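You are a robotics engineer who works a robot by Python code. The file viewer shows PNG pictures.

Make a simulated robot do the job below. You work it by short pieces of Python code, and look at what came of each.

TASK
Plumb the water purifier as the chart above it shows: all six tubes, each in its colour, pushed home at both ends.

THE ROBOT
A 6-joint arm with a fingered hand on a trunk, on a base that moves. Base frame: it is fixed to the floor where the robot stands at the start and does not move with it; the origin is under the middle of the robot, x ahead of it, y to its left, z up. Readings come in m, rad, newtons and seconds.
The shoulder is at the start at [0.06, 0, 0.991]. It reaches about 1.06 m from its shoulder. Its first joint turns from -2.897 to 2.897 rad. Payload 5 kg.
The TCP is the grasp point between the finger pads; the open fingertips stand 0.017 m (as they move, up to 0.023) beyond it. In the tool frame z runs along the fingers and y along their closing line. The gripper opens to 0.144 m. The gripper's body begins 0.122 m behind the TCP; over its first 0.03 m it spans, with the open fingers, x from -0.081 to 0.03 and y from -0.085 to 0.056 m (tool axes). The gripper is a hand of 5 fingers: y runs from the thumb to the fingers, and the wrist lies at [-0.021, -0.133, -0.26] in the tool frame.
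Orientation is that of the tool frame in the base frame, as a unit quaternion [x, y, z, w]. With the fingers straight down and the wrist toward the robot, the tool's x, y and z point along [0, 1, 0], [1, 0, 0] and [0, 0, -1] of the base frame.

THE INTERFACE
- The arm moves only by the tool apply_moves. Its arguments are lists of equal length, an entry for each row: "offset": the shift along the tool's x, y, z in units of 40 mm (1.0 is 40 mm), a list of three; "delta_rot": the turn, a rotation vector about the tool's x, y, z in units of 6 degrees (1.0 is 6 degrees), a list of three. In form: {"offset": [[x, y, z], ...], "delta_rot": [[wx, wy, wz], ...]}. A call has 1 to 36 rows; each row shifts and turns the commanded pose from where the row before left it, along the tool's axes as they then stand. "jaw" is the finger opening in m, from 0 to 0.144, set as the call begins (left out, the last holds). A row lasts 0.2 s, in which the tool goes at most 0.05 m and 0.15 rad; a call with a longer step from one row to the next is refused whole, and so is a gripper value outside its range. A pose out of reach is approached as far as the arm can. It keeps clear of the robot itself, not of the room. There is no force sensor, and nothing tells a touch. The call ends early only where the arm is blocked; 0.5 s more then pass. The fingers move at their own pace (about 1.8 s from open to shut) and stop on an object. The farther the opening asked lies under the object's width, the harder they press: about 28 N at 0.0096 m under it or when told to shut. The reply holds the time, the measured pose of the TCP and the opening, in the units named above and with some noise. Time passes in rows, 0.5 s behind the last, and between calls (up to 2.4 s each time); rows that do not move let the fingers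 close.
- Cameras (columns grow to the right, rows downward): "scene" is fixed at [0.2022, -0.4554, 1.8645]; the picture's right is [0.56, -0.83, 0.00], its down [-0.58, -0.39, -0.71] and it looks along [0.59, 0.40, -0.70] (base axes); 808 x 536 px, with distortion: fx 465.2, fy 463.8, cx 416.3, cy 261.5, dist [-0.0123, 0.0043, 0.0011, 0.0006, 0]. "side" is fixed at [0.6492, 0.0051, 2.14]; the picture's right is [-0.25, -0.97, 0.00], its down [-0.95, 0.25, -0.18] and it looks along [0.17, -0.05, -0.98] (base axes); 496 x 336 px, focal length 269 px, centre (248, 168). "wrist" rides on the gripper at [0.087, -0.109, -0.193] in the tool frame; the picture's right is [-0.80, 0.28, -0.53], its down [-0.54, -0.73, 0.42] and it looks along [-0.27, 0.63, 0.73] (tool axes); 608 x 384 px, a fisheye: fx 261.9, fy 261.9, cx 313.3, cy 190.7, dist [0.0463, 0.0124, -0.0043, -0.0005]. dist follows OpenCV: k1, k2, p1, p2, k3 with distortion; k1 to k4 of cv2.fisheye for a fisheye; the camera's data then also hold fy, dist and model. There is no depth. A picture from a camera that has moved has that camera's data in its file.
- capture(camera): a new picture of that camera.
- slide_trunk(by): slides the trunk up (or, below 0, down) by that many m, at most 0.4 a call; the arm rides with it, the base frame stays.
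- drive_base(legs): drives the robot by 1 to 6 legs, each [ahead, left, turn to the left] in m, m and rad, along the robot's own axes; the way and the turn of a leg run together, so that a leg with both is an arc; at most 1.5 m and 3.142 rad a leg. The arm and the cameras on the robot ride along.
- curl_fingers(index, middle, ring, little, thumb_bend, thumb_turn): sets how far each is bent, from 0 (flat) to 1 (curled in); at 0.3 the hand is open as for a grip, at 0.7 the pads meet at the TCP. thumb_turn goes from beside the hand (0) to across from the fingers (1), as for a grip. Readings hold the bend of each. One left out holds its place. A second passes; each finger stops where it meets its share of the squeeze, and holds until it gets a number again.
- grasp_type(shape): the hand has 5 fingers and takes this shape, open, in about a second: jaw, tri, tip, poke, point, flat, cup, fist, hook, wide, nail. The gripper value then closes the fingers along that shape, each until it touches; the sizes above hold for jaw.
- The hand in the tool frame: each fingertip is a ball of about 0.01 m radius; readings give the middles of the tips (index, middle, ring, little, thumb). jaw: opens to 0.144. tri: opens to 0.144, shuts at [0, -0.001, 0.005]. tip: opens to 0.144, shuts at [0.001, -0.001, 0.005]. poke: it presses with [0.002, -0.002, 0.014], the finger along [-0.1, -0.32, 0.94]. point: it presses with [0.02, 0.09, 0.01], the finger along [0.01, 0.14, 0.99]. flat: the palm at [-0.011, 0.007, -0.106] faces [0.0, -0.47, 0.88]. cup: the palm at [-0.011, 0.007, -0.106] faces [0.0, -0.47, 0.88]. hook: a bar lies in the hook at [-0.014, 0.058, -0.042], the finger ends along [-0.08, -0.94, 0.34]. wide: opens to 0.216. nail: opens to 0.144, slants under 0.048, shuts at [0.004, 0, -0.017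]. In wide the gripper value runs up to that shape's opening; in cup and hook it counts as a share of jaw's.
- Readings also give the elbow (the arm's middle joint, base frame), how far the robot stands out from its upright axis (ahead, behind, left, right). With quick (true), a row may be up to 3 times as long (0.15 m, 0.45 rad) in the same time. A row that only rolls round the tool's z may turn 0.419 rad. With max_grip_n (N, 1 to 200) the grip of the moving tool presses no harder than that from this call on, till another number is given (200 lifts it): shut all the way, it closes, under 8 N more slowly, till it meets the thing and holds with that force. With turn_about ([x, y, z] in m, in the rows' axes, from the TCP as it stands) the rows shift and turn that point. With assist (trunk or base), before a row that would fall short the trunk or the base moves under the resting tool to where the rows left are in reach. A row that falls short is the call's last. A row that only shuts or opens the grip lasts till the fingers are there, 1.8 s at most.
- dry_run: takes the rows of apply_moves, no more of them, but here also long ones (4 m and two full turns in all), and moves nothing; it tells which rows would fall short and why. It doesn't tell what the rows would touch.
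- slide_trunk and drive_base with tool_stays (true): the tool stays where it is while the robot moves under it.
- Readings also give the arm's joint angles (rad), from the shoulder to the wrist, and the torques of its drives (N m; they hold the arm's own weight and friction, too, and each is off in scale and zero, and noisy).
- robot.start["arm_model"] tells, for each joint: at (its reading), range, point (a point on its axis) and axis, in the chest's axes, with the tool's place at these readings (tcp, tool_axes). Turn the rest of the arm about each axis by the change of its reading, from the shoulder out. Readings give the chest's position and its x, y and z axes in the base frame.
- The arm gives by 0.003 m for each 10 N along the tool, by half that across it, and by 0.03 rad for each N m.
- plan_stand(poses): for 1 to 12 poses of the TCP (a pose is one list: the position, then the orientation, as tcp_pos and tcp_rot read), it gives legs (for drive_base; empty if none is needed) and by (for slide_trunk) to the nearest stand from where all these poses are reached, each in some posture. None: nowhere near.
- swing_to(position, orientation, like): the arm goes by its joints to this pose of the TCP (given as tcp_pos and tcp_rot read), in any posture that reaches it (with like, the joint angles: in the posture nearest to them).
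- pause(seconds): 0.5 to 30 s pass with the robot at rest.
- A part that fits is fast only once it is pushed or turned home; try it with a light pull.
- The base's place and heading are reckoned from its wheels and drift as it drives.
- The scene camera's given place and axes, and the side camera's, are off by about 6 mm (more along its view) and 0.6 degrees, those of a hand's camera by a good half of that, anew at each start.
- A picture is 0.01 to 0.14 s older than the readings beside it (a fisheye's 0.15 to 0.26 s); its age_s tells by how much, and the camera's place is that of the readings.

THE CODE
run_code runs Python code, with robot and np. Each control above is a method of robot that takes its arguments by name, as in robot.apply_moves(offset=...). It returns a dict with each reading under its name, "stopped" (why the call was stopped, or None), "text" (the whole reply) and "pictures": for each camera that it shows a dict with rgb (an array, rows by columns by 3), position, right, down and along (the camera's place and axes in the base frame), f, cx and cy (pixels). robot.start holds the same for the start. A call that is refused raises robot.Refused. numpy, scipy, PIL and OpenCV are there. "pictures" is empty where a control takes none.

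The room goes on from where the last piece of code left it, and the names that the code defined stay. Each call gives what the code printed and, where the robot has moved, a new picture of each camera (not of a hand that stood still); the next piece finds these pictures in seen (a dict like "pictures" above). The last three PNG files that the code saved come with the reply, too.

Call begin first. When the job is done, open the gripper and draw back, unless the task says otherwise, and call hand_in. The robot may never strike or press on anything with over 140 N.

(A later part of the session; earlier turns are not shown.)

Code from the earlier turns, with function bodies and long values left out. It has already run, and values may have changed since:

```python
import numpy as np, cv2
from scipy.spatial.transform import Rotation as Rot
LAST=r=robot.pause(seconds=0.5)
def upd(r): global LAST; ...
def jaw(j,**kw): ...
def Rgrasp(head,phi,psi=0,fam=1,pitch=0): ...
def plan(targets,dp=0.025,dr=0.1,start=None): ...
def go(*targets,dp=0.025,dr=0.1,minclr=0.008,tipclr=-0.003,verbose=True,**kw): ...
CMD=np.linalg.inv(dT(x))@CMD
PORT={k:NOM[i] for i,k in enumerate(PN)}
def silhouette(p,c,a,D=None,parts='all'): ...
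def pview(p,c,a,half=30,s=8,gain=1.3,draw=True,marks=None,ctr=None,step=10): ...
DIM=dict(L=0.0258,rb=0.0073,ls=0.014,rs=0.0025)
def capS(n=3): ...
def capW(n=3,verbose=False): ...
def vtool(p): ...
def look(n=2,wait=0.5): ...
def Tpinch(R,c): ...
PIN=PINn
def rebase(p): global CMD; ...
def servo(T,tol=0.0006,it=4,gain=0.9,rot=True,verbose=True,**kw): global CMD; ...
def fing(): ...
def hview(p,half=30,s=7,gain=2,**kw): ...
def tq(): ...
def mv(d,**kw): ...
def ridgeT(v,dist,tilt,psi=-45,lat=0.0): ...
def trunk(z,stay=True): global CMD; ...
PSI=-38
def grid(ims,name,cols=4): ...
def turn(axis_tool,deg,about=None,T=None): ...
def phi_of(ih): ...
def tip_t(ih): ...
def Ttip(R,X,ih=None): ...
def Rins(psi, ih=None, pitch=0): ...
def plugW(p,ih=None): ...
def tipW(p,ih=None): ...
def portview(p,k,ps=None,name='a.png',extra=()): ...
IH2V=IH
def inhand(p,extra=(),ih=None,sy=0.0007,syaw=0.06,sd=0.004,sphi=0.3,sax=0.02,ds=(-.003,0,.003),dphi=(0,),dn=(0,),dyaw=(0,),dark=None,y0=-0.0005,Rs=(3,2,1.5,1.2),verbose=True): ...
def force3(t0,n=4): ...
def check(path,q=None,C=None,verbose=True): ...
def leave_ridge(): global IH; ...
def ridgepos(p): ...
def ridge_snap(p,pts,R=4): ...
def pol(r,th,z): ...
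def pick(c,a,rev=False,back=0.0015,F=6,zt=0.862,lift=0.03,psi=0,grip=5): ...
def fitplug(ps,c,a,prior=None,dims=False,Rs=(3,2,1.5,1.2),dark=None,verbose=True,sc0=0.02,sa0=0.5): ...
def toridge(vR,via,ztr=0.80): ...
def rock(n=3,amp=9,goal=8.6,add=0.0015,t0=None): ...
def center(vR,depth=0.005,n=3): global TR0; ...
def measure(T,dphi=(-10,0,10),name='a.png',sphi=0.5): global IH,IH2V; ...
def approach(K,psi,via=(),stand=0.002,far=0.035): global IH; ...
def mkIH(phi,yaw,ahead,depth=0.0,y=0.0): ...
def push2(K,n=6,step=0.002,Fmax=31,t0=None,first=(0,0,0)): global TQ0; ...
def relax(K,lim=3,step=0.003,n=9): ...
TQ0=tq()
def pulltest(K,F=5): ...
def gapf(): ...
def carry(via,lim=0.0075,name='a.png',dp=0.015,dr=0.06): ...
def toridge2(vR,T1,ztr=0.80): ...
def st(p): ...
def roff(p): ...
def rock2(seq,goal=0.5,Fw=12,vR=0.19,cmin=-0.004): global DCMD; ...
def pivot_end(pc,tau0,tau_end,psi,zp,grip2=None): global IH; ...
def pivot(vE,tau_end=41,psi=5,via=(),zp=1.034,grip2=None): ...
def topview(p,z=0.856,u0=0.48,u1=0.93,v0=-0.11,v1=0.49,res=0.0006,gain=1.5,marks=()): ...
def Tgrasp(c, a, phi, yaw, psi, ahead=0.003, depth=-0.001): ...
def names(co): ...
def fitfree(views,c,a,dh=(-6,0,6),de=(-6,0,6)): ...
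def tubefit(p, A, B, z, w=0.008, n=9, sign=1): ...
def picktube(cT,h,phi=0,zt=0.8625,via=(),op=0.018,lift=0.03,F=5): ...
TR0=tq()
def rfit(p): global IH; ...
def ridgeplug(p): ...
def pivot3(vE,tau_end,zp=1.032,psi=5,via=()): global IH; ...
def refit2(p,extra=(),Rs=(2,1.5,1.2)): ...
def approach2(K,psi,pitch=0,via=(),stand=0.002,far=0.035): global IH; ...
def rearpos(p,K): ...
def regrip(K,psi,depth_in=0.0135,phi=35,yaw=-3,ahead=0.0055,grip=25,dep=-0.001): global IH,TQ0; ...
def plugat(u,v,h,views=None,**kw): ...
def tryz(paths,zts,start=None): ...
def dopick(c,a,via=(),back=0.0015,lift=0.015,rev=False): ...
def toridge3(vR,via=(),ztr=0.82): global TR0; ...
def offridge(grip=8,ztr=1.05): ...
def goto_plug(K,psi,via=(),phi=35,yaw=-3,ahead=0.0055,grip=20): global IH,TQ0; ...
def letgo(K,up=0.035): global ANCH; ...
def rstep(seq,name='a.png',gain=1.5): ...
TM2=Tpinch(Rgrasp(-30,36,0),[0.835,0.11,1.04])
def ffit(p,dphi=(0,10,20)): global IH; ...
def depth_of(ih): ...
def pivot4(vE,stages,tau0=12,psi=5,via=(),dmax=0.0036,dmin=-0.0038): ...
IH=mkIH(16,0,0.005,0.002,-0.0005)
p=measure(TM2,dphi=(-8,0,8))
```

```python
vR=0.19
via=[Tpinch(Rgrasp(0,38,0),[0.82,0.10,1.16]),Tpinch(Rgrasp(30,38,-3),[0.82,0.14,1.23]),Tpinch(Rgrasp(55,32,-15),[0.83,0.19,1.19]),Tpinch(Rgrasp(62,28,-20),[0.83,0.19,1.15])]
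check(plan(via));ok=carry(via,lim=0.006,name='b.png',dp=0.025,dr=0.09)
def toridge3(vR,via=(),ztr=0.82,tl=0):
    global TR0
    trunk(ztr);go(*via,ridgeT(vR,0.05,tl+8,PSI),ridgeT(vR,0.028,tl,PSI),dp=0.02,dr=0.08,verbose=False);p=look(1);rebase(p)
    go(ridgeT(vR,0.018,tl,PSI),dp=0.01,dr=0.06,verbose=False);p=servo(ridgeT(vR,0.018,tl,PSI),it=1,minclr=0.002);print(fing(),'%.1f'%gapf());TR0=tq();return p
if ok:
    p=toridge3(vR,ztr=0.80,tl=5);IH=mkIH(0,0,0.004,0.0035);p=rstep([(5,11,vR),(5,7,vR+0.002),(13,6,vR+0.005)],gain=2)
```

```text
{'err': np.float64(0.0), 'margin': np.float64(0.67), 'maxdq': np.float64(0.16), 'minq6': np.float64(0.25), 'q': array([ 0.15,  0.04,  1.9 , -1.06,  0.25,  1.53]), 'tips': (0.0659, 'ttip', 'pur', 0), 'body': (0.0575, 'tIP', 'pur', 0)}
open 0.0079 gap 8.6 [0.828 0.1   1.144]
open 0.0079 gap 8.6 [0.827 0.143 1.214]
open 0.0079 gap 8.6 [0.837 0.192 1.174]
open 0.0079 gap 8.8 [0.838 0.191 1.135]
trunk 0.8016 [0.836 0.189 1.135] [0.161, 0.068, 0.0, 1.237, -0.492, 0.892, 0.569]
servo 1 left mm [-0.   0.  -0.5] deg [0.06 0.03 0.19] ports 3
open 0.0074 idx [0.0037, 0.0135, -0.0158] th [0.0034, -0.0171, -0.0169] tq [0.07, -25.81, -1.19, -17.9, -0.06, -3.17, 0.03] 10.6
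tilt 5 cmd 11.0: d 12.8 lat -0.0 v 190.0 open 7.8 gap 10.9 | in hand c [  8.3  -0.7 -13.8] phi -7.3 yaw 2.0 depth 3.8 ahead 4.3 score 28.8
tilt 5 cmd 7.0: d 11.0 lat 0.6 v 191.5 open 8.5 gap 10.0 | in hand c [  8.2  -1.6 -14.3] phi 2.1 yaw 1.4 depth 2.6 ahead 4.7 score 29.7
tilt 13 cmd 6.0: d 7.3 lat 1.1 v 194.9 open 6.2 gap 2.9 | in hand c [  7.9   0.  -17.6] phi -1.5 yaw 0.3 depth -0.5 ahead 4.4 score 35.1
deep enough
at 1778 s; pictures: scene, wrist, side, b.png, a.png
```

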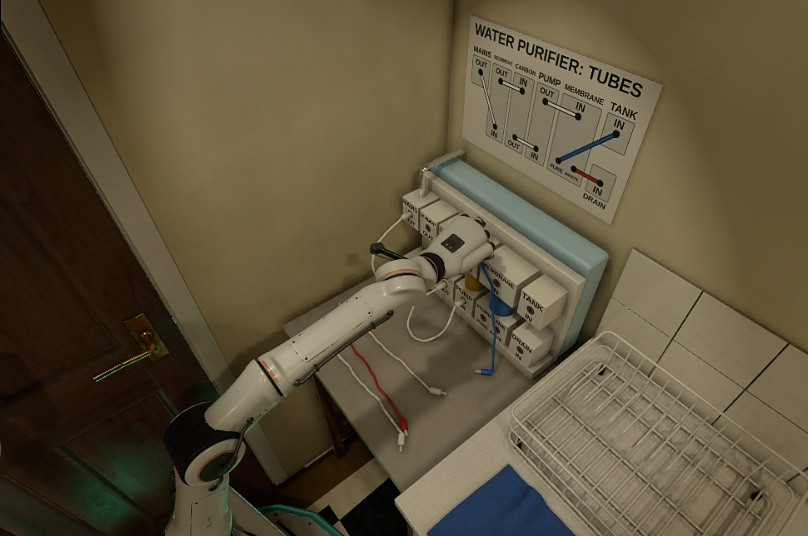

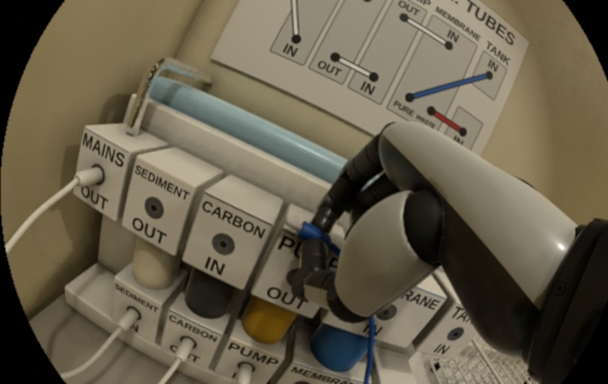

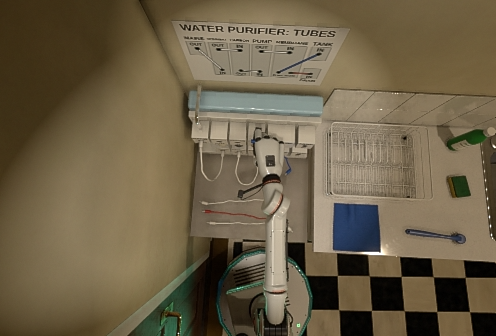

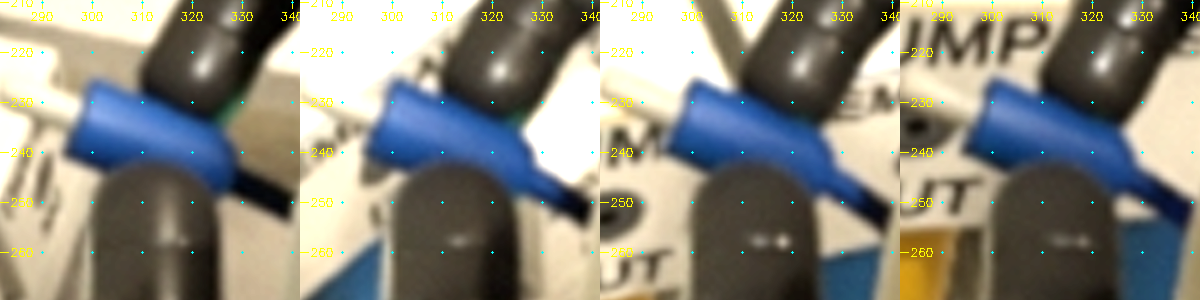

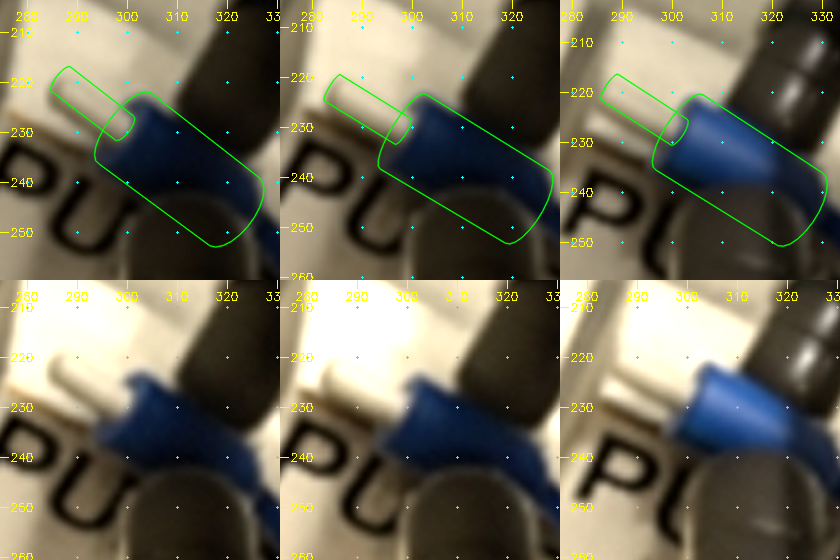

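```python
offridge()
go(Tpinch(Rgrasp(50,30,-10),[0.81,0.19,1.17]),dp=0.02,dr=0.08,verbose=False);trunk(1.08);p=look(1);rebase(p)
via=[Tpinch(Rgrasp(20,38,0),[0.78,0.17,1.25]),Tpinch(Rgrasp(-10,38,0),[0.75,0.19,1.25]),Tpinch(Rgrasp(-15,38,0),[0.77,0.17,1.17]),Tpinch(Rgrasp(-20,36,0),[0.81,0.13,1.09])]
check(plan(via));go(*via,dp=0.02,dr=0.08,verbose=False);p=measure(TM2,dphi=(-12,-4,4))
```

```text
open 0.0054 idx [0.0046, 0.0105, -0.0164] th [0.0042, -0.014, -0.0184] tq [-0.27, -24.6, -1.17, -17.93, 0.7, -2.84, -0.06] 4.5
in hand c [  8.4  -0.9 -18.8] phi -12.6 yaw -2.1 depth -0.6 ahead 5.2 score 32.8
trunk 1.0769 [0.815 0.193 1.154] [0.096, 0.031, 0.0, 1.847, -0.915, 0.546, 1.464]
{'err': np.float64(0.0), 'margin': np.float64(0.73), 'maxdq': np.float64(0.12), 'minq6': np.float64(0.64), 'q': array([-0.07,  0.47,  1.45, -1.39,  1.67,  2.25]), 'tips': (0.0898, 'ttip', 'pur', 19), 'body': (0.0692, 'wrist', 'wallL', 11)}
open 0.0048 idx [0.0054, 0.0111, -0.0176] th [0.003, -0.0137, -0.0181] tq [-0.49, -31.51, -0.39, -13.79, -2.66, -0.38, -0.07] ports 3
in hand c [  7.9  -0.8 -17.4] phi -7.5 yaw -1.8 depth 0.1 ahead 4.4 score 79.2
at 1799 s; pictures: scene, wrist, side, b.png, a.png
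```

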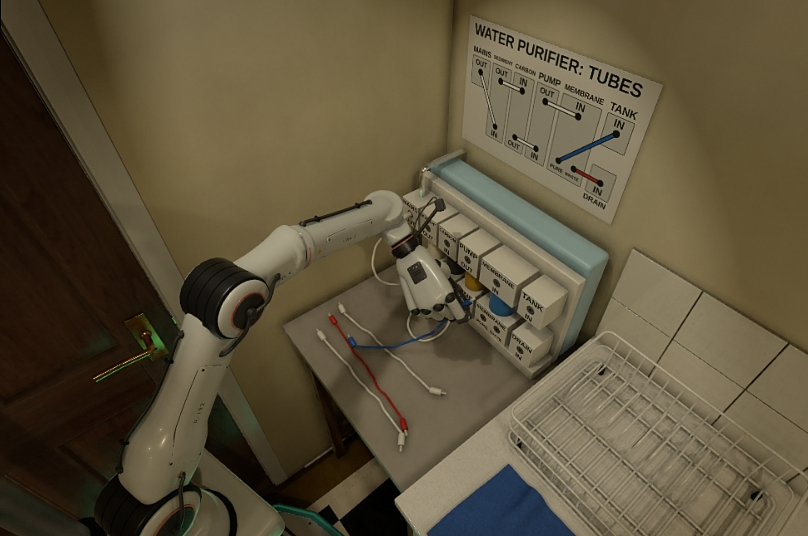

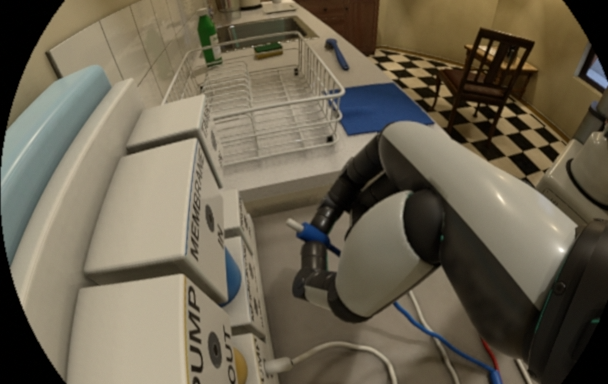

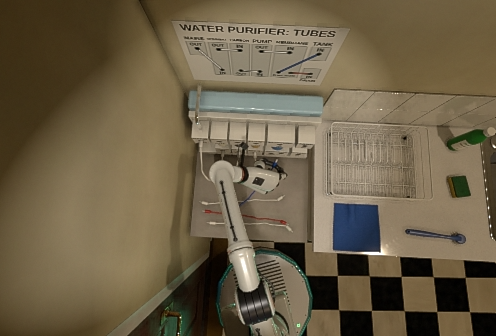

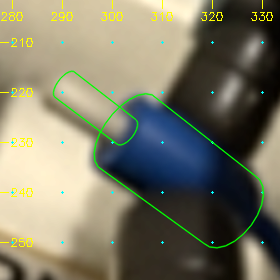

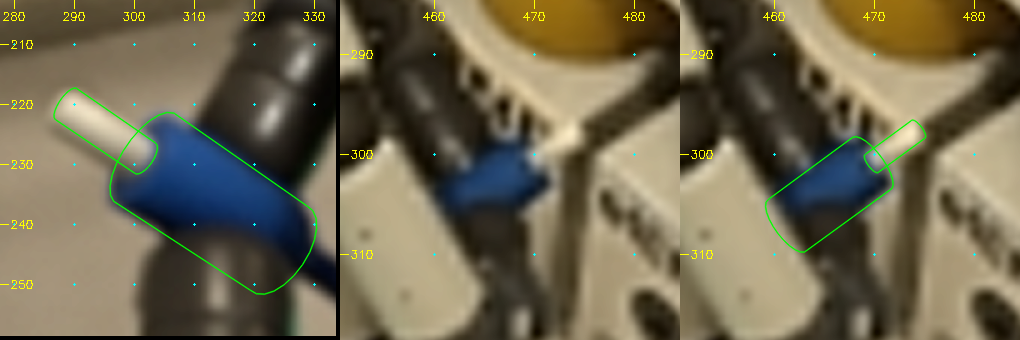

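```python
def pivot5(vE,tau,zp=1.032,tau0=14,psi=5,via=(),grip2=None):
    global IH
    Xe=np.array([0.9225,vE,1.030]);R1=Rgrasp(0,max(tau0,phi_of(IH)+5),psi);ah=(IH[0]-PIN)@IH[1];dep=depth_of(IH);yw=np.degrees(IH[1][1])
    Ta=Ttip(R1,Xe-[0.03,0,0]);go(*via,Ta,dp=0.015,dr=0.06,verbose=False);p=servo(Ta,it=2,tol=0.001)
    go(Ttip(R1,Xe),dp=0.008,minclr=0.002,tipclr=0.003,verbose=False);L=0.0269+ah
    for z in (min(zp,1.029),zp):
        pc=np.array([0.9235-np.sqrt(L**2-(1.034-z)**2),vE,z]);go(Tpinch(Rgrasp(0,tau,psi),pc),minclr=0.002,tipclr=0.0,verbose=False,dr=0.03,dp=0.003)
    p=look(2);print('pinch',np.round((vtool(p)@np.r_[PIN,1])[:3],4),'open %.1f gap %.1f'%(LAST['opening']*1000,gapf()));ims=[hview(p,30,5,gain=1.8)]
    if grip2: jaw(0.0,max_grip_n=grip2);upd(robot.pause(seconds=0.7))
    mv([0,0,-0.004],dp=0.004);p=look(2);ims.append(hview(p,30,5,gain=1.8));grid(ims,'b.png');mv([-0.04,0,0],dp=0.012);IH=mkIH(tau-11,yw,ah,dep+0.0007,IH[0][1]+0.0005)
pivot5(0.125,41,via=[Tpinch(Rgrasp(-10,20,3),[0.845,0.12,1.03])],grip2=11)
p=measure(TM2,dphi=(-10,0,8))
```

```text
servo 1 left mm [-1.1  0.2  0.2] deg [ 0.07  0.49 -0.12] ports 1
pinch [0.8922 0.1259 1.0318] open 3.1 gap 3.7
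open 0.0023 idx [0.0062, 0.0092, -0.0158] th [0.0034, -0.0134, -0.0177] tq [-1.05, -31.85, -0.77, -13.1, -2.58, -0.39, -0.01] ports 4
in hand c [  6.9  -0.3 -13.2] phi 25.6 yaw -2.7 depth 2.0 ahead 4.7 score 70.0
at 1817 s; pictures: scene, wrist, side, b.png, a.png
```

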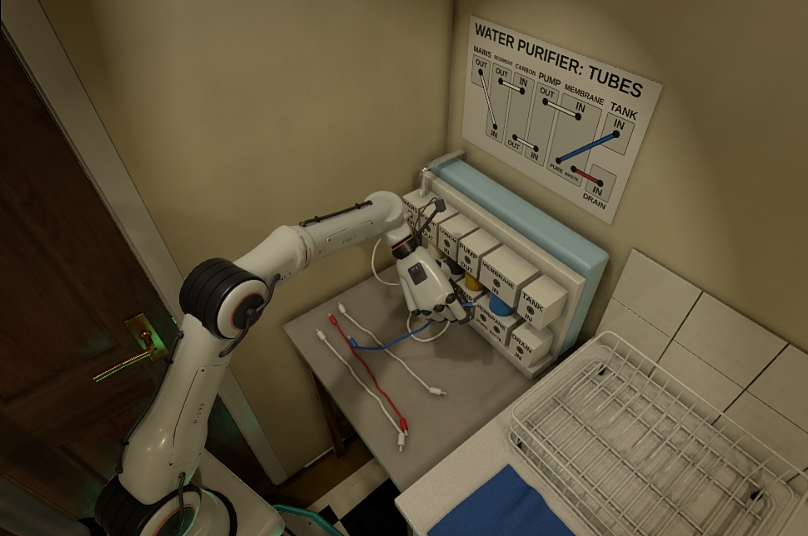

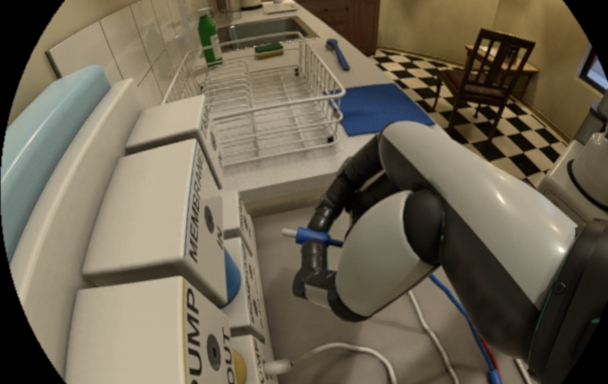

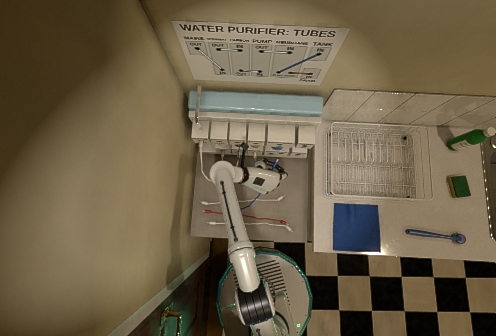

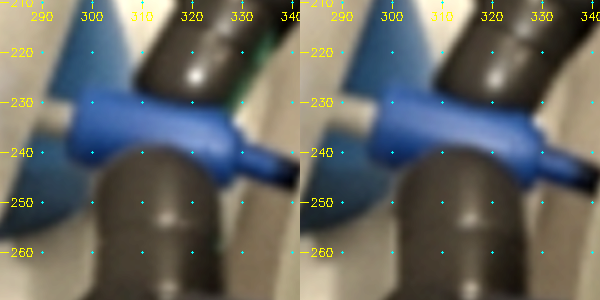

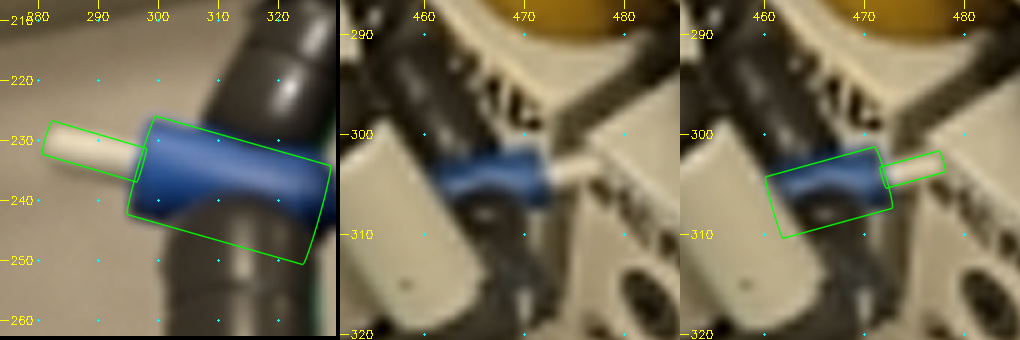

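```python
K='pure';p=approach2(K,15,pitch=4,via=[Tpinch(Rgrasp(-10,32,8),[0.845,0.11,0.975])])
```

```text
{'err': np.float64(0.0), 'margin': np.float64(0.63), 'maxdq': np.float64(0.15), 'minq6': np.float64(0.89), 'q': array([ 0.13,  0.65,  1.47, -0.95,  0.94,  2.2 ]), 'tips': (0.0121, 'itip', 'pur', 8), 'body': (0.0142, 'iDIP', 'pur', 8)}
in hand c [  6.7  -0.9 -13.5] phi 19.0 yaw -4.5 depth 2.3 ahead 4.2 score 29.8
servo 2 left mm [ 0.9 -0.4 -0.2] deg [-0.06  0.54  0.02] ports 0
in hand c [  6.9  -1.1 -13. ] phi 11.2 yaw -3.3 depth 3.3 ahead 4.2 score 14.8
servo 3 left mm [-2.1 -1.   2. ] deg [-0.2   0.53  0.34] ports 0
in hand c [  7.   -0.3 -13.1] phi 22.4 yaw -2.6 depth 2.2 ahead 4.7 score 8.7
tip-port [-0.2  1.1 -6.9] open 0.0023 idx [0.0062, 0.0092, -0.0158] th [0.0048, -0.0129, -0.0175] tq [0.37, -33.72, -1.04, -14.43, -1.55, -0.6, 0.02]
at 1829 s; pictures: scene, wrist, side, a.png
```

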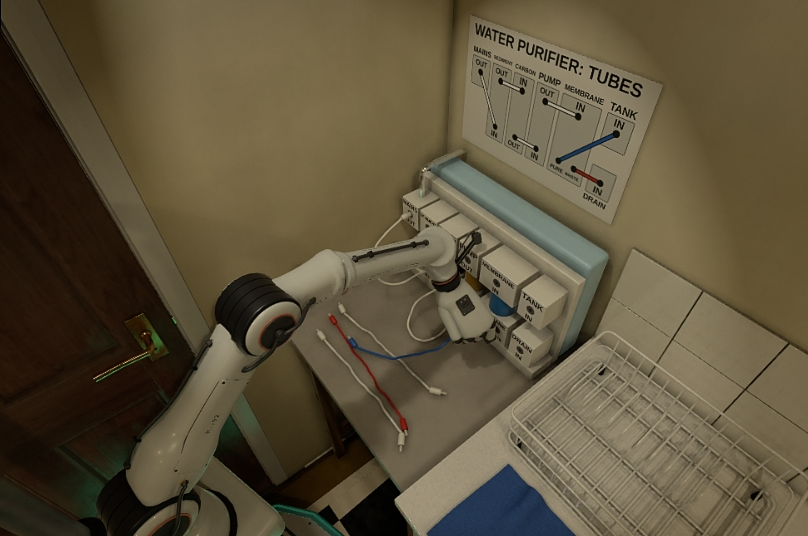

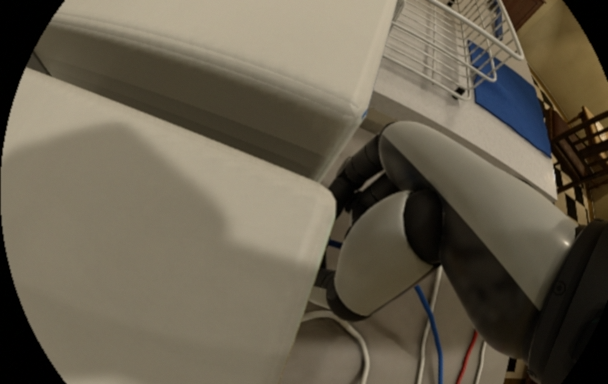

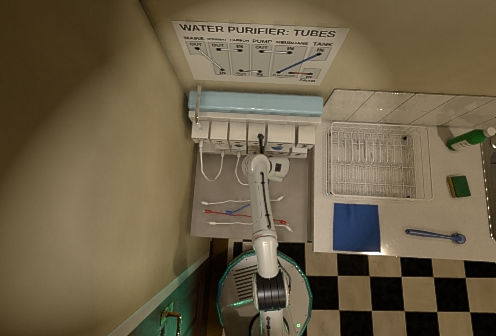

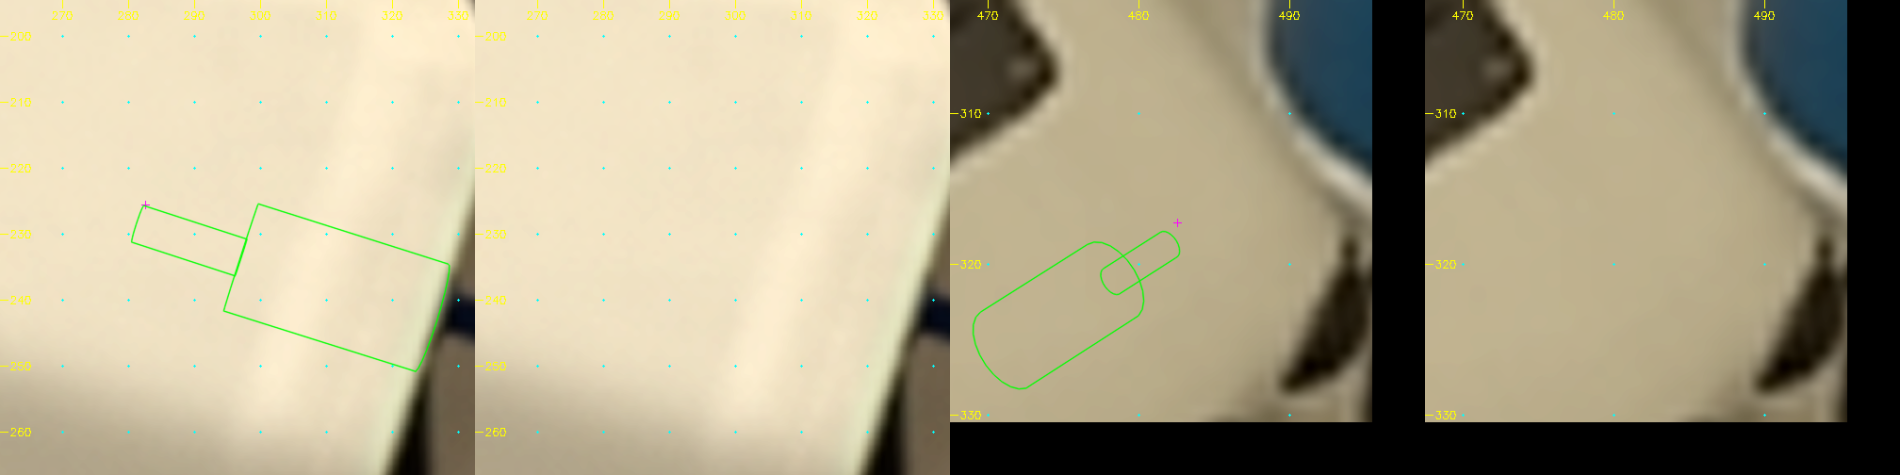

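```python
mv([-0.03,0,0],dp=0.008);T=CMD.copy();go(turn([0,1,0],8),dr=0.04,verbose=False,minclr=0.002);p=look(3);rebase(p);print(p['nports'],fing())
IH=mkIH(15,-3,0.0045,0.0025,-0.0003);im=ffit(p,(-8,0,8));grid([im,hview(p,30,5,gain=1.8)],'a.png');print(np.round(np.degrees(np.arcsin(plugW(p)[1][2])),1),np.round((tipW(p)-PORT[K])*1000,1))
```

```text
5 open 0.0023 idx [0.0062, 0.0092, -0.0158] th [0.0041, -0.0124, -0.0166] tq [-0.45, -29.8, -1.14, -14.37, -1.37, -0.51, -0.1]
in hand c [  6.7  -0.8 -12.7] phi 12.1 yaw -4.7 depth 3.5 ahead 4.1 score 25.2
11.3 [-32.6   0.8   2.7]
at 1832 s; pictures: scene, wrist, side, a.png
```

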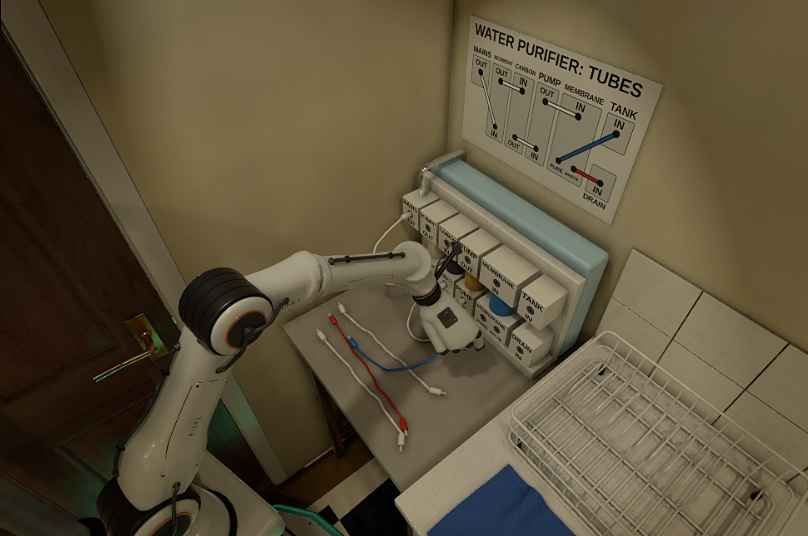

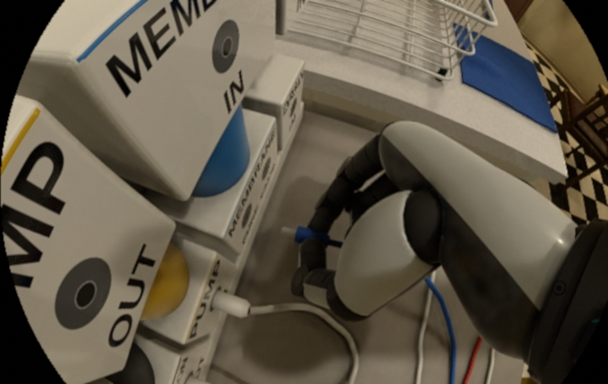

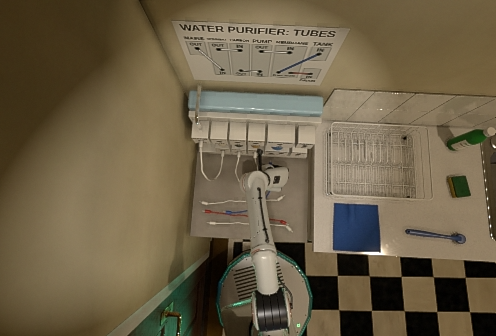

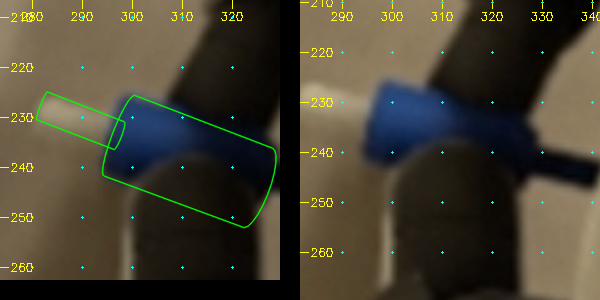

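```python
def varyIH(ih,dphi,dah):
    c0_,a0_=ih;P0=c0_-a0_*((c0_-PIN)@a0_);Rm=Rot.from_rotvec([0,-np.radians(dphi),0]);a1=Rm.apply(a0_);return (P0+Rm.apply(c0_-P0)+a1*dah,a1)
def stemscore(p,ih,M):
    c_w,a_w=M[:3,:3]@ih[0]+M[:3,3],M[:3,:3]@ih[1];uv,nn,tag,vis,_=silhouette(p,c_w,a_w);k=np.isin(tag,['s','t','f'])&vis;f=(p['rgbf'] if 'rgbf' in p else p['rgb']).astype(np.float32)
    A=(uv[k]+0.7*nn[k]).astype(np.float32);B=(uv[k]-0.7*nn[k]).astype(np.float32);g=cv2.remap(f,A[:,:1],A[:,1:],cv2.INTER_CUBIC)[:,0]-cv2.remap(f,B[:,:1],B[:,1:],cv2.INTER_CUBIC)[:,0]
    return np.sqrt(np.linalg.norm(g,axis=1)).sum()
def refit3(p,ih=None,rphi=(-10,6),rah=(-0.003,0.0015)):
    ih=ih or IH2V;M=vtool(p)
    best=max(((stemscore(p,varyIH(ih,f,h),M)-0.04*f*f-0.5*(h*1000)**2,f,h) for f in np.arange(rphi[0],rphi[1]+.1,0.5) for h in np.arange(rah[0],rah[1]+1e-5,0.0003)))
    print('stem fit dphi %.1f dahead %.1f score %.0f'%(best[1],best[2]*1000,best[0]));return varyIH(ih,best[1],best[2])
def approach3(K,psi,pitch=0,via=(),stand=0.002,far=0.03):
    global IH
    R=Rins(psi,pitch=pitch);T=Ttip(R,PORT[K]-[far,0,0]);check(plan(list(via)+[T,Ttip(R,PORT[K]+[0.010,0,0])]))
    go(*via,T,dp=0.018,dr=0.07,verbose=False,minclr=0.005);p=look(2);rebase(p);IH=refit3(p);im=pview(p,*plugW(p),36,7,gain=1.5)
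    T=Ttip(R,PORT[K]-[0.010,0,0]);go(T,dp=0.008,dr=0.04,verbose=False,minclr=0.002);p=servo(T,minclr=0.002,it=2);p=capW(3);IH=refit3(p)
    T=Ttip(R,PORT[K]-[stand,0,0]);go(T,dp=0.004,verbose=False,minclr=0.002);p=servo(T,minclr=0.002,it=3,tol=0.0005)
    p=capW(3,True);print('tip-port',np.round((tipW(p)-PORT[K])*1000,1),'pitch %.1f'%np.degrees(np.arcsin(plugW(p)[1][2])),fing())
    portview(p,K,capS(8));grid([im],'b.png');return p
IH=IH2V;go(Tpinch(Rgrasp(-10,32,8),[0.84,0.11,0.975]),dp=0.015,verbose=False);p=measure(Tpinch(Rgrasp(-30,34,0),[0.835,0.11,1.02]),dphi=(-8,0))
```

```text
open 0.0021 idx [0.0062, 0.0092, -0.0158] th [0.0034, -0.0133, -0.017] tq [-0.8, -32.17, -0.42, -13.35, -2.63, -0.28, 0.01] ports 4
in hand c [  7.5  -2.1 -16. ] phi 33.3 yaw 1.0 depth -1.3 ahead 3.8 score 67.2
at 1836 s; pictures: scene, wrist, side, a.png
```

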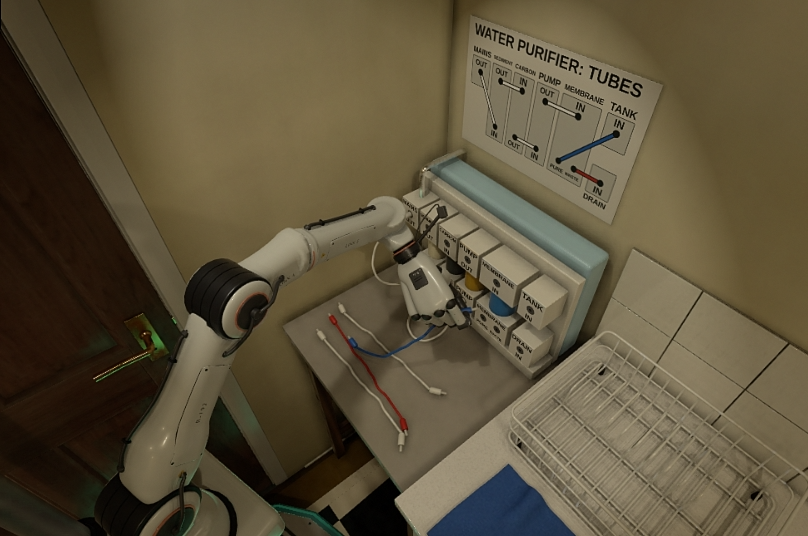

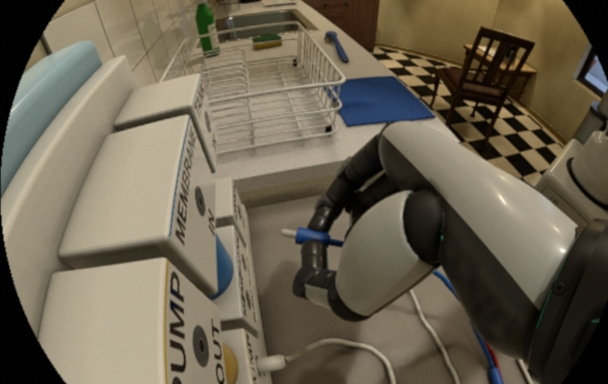

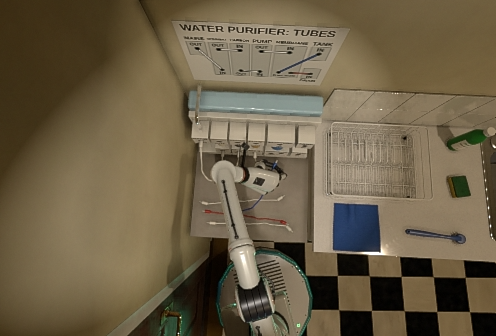

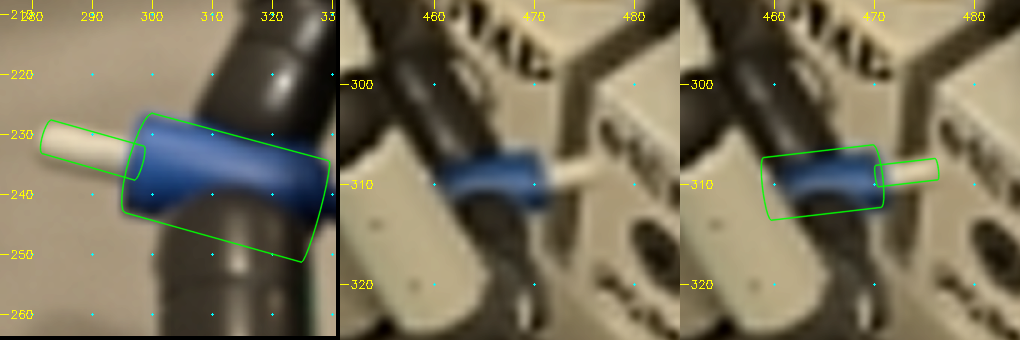

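```python
ih=mkIH(29.5,-0.9,0,0);IH=(np.array([0.0072,-0.0012,-0.0146]),ih[1]);IH2V=IH
p=approach3(K,15,pitch=2,via=[Tpinch(Rgrasp(-10,32,8),[0.845,0.11,0.975])])
```

```text
{'err': np.float64(0.0), 'margin': np.float64(0.62), 'maxdq': np.float64(0.15), 'minq6': np.float64(0.84), 'q': array([ 0.13,  0.64,  1.51, -0.99,  0.88,  2.27]), 'tips': (0.0113, 'itip', 'pur', 8), 'body': (0.0131, 'iDIP', 'pur', 8)}
stem fit dphi -3.5 dahead 0.6 score 148
servo 2 left mm [ 0.4  0.4 -0.2] deg [-0.06  0.34  0.17] ports 5
stem fit dphi -6.5 dahead 0.9 score 124
servo 3 left mm [0.8 0.6 0.9] deg [0.01 0.38 0.27] ports 5
locate [('pumpout', 0.96), ('memin', 0.97), ('pure', 0.95), ('waste', 0.95), ('drain', 0.94)] corr mm [ 0.5 -0.1  0. ] deg [ 0.02  0.07 -0.04] res [0.1 0.3 0.3 1.4 2.2]
tip-port [-3.  -0.7 -0.7] pitch 8.7 open 0.0023 idx [0.0062, 0.0092, -0.0158] th [0.0046, -0.0128, -0.0177] tq [-1.11, -30.85, -1.09, -14.24, -1.54, -0.5, -0.14]
at 1846 s; pictures: scene, wrist, side, a.png, b.png
```

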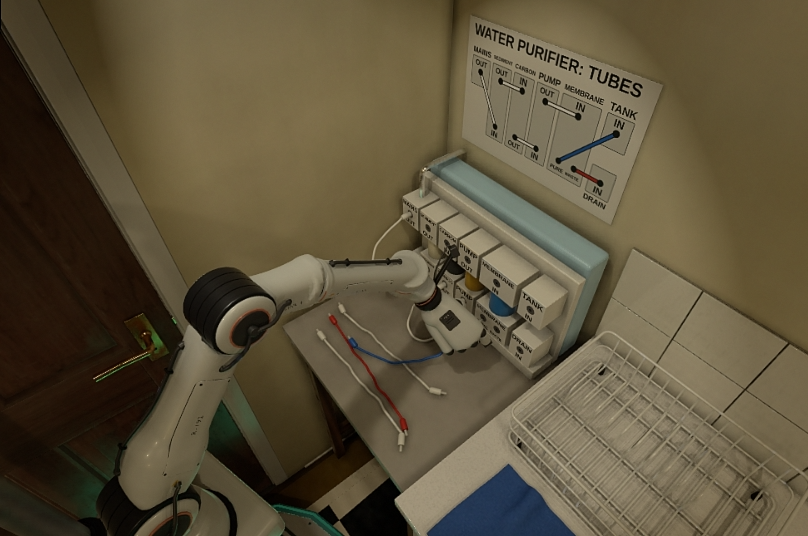

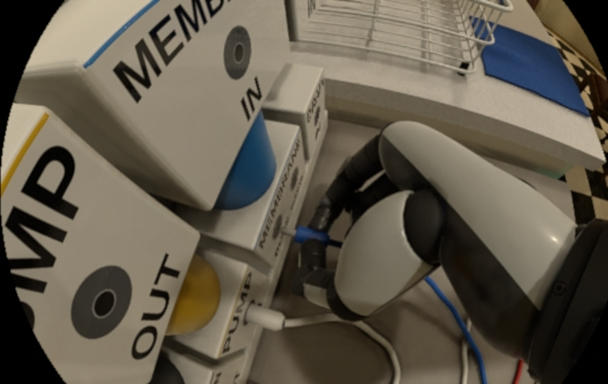

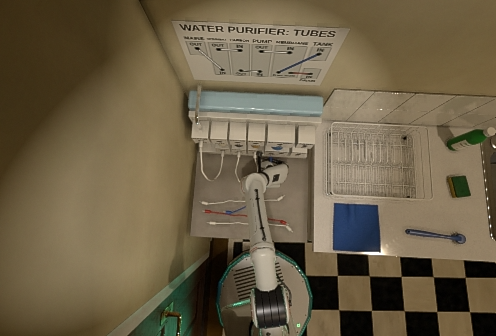

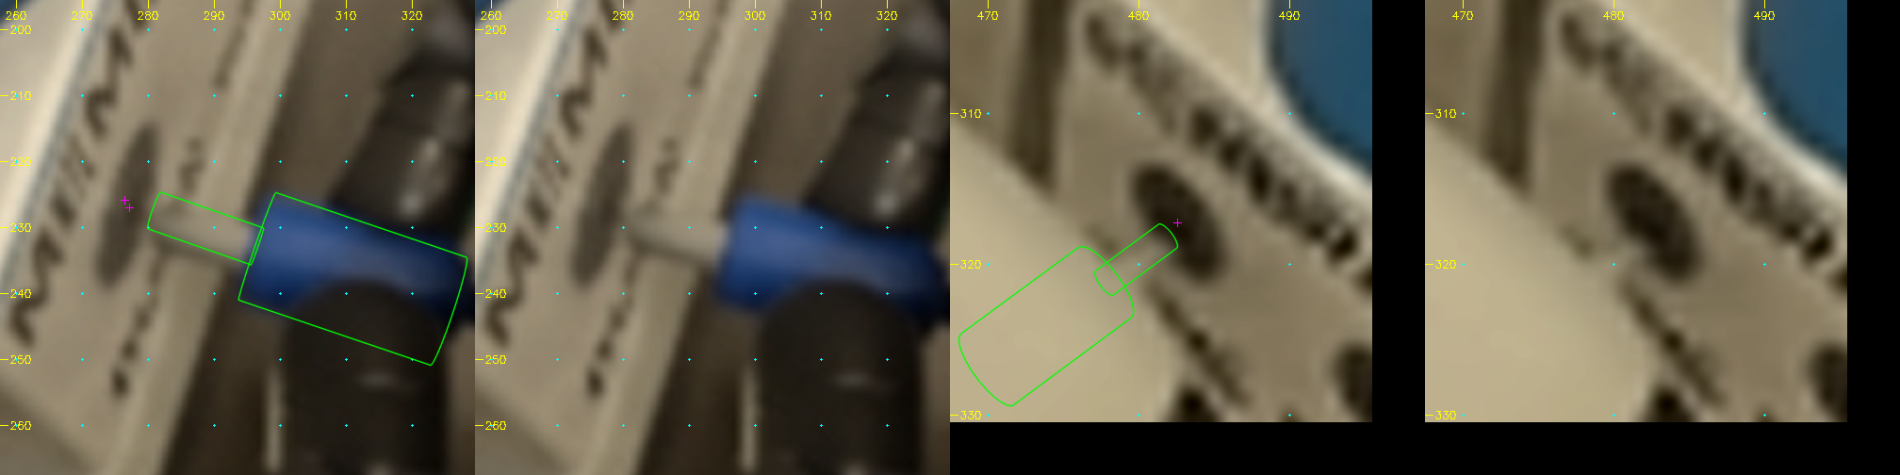

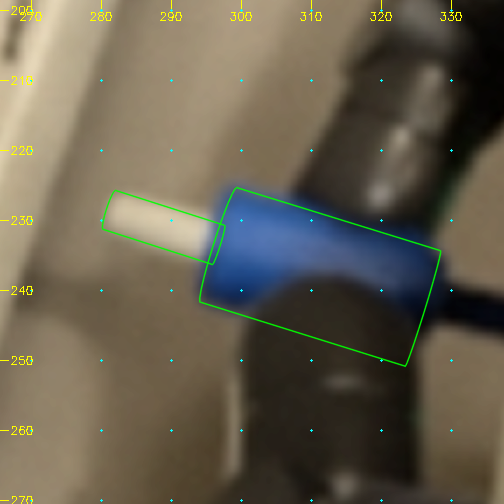

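```python
IH=varyIH(IH2V,-3,0.0006);rebase(p);mv([0.0005,0.0002,0.003],dp=0.004);p=look(3);print(np.round((tipW(p)-PORT[K])*1000,1));portview(p,K,capS(10))
```

```text
[-2.   1.   1.1]
at 1848 s; pictures: scene, wrist, side, a.png
```

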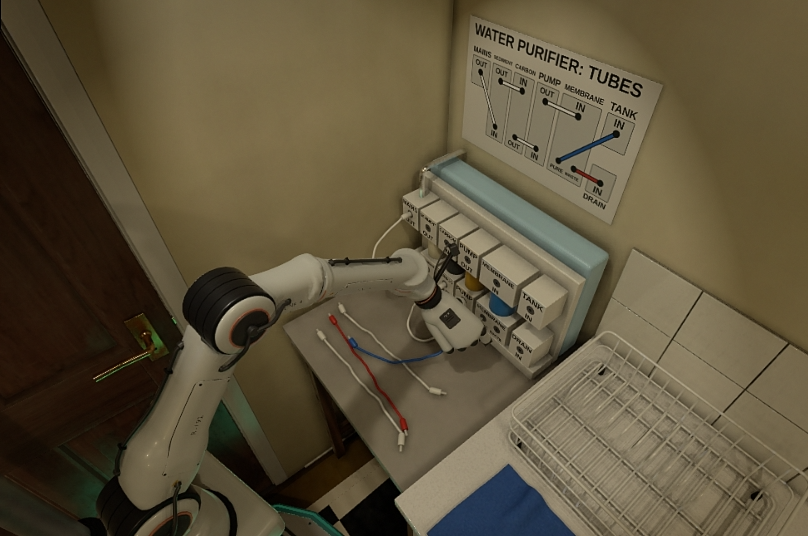

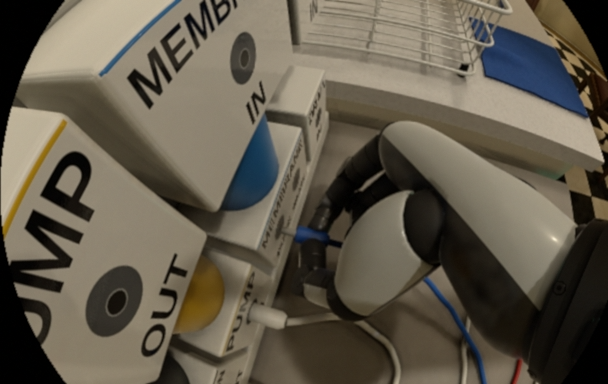

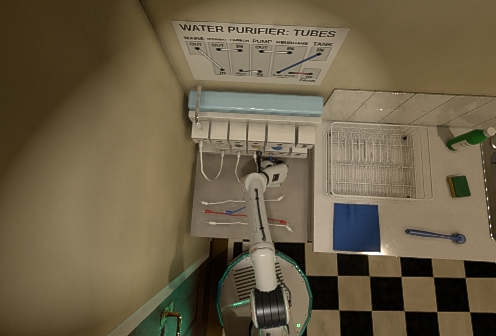

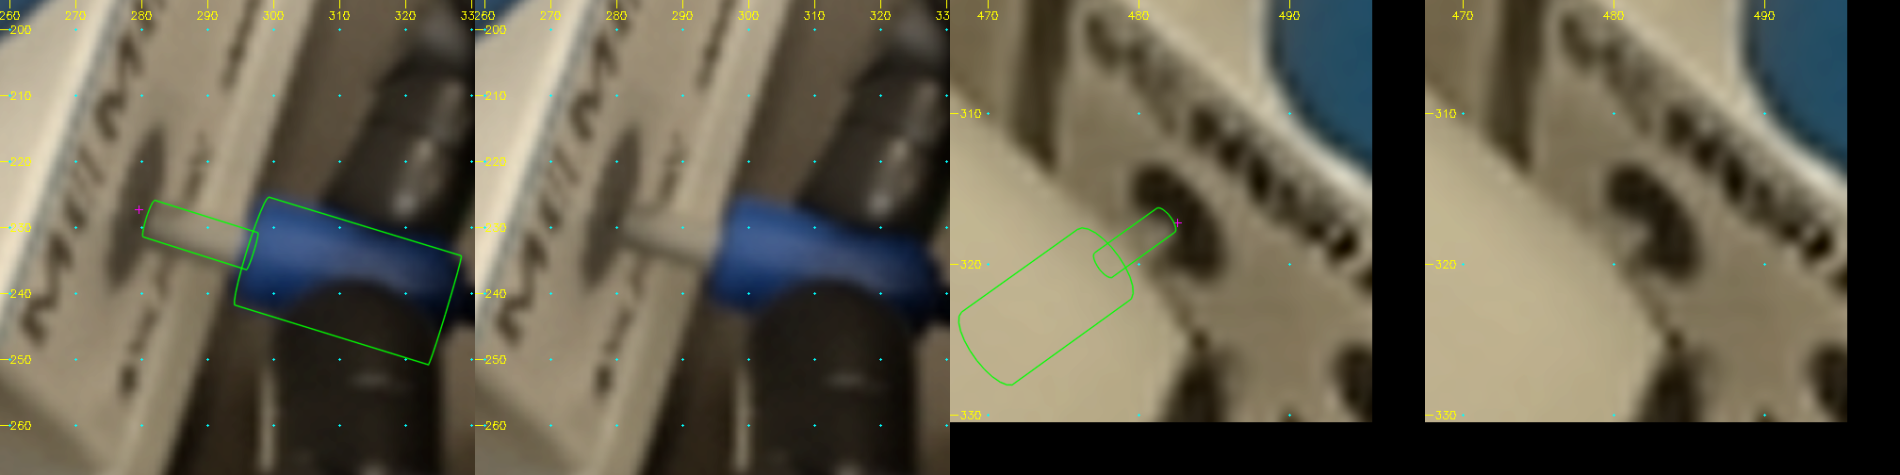

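```python
import time
p=look(2);rebase(p);print(np.round((tipW(p)-PORT[K])*1000,1),fing())
p=push2(K,n=3,step=0.002,Fmax=6,first=(0,-0.0008,0))
```

```text
[-2.   1.   1.1] open 0.0023 idx [0.0062, 0.0092, -0.0158] th [0.0046, -0.0128, -0.0177] tq [-0.37, -30.31, -1.21, -13.79, -1.52, -0.55, -0.1]
0 [-1.  -0.   1.1] F 0.3 open 0.0023 x 0.0062 0.0046
1 [ 0.7 -0.5  1.1] F 0.7 open 0.0023 x 0.0062 0.0046
2 [ 2.8 -0.4  1.2] F 0.9 open 0.0016 x 0.0062 0.0037
at 1853 s; pictures: scene, wrist, side, a.png
```

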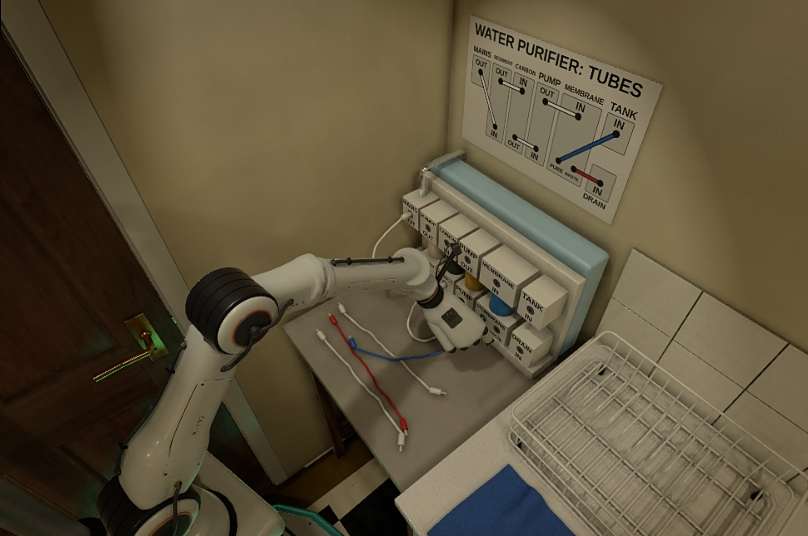

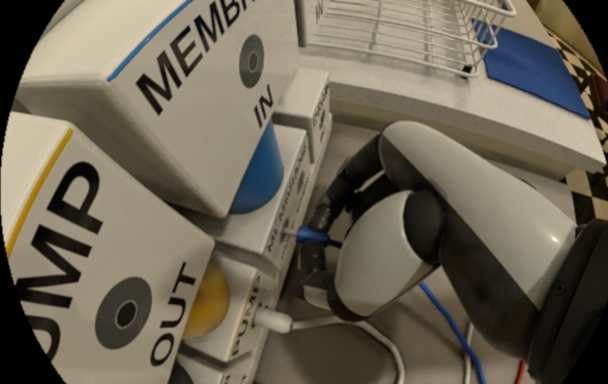

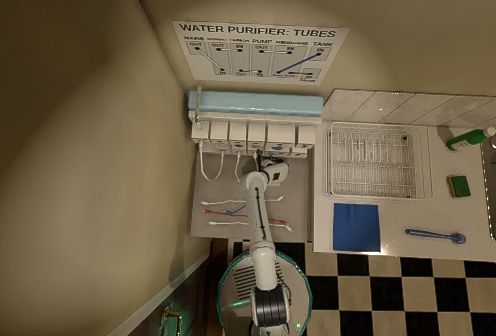

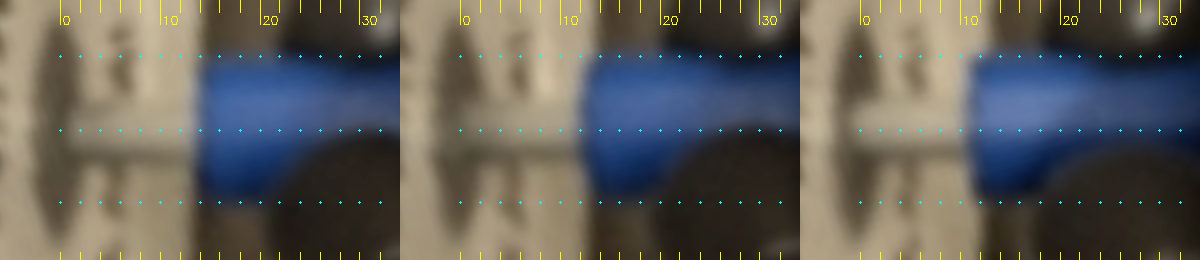

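```python
print(DIM)
p=push2(K,n=3,step=0.0015,Fmax=6,t0=1)
print(force3(TQ0,2))
```

```text
{'L': 0.0258, 'rb': 0.0073, 'ls': 0.014, 'rs': 0.0025}
0 [ 3.5 -0.   1.1] F 0.8 open 0.0032 x 0.0053 0.0052
1 [ 4.8 -0.4  0.6] F 4.3 open 0.005 x 0.0049 0.004
2 [ 5.5 -1.   0.9] F 6.1 open 0.0052 x 0.0049 0.0028
(array([-5.6,  1.2, -1.1]), array([0.6, 0.4, 0.6]))
at 1861 s; pictures: scene, wrist, side, a.png
```

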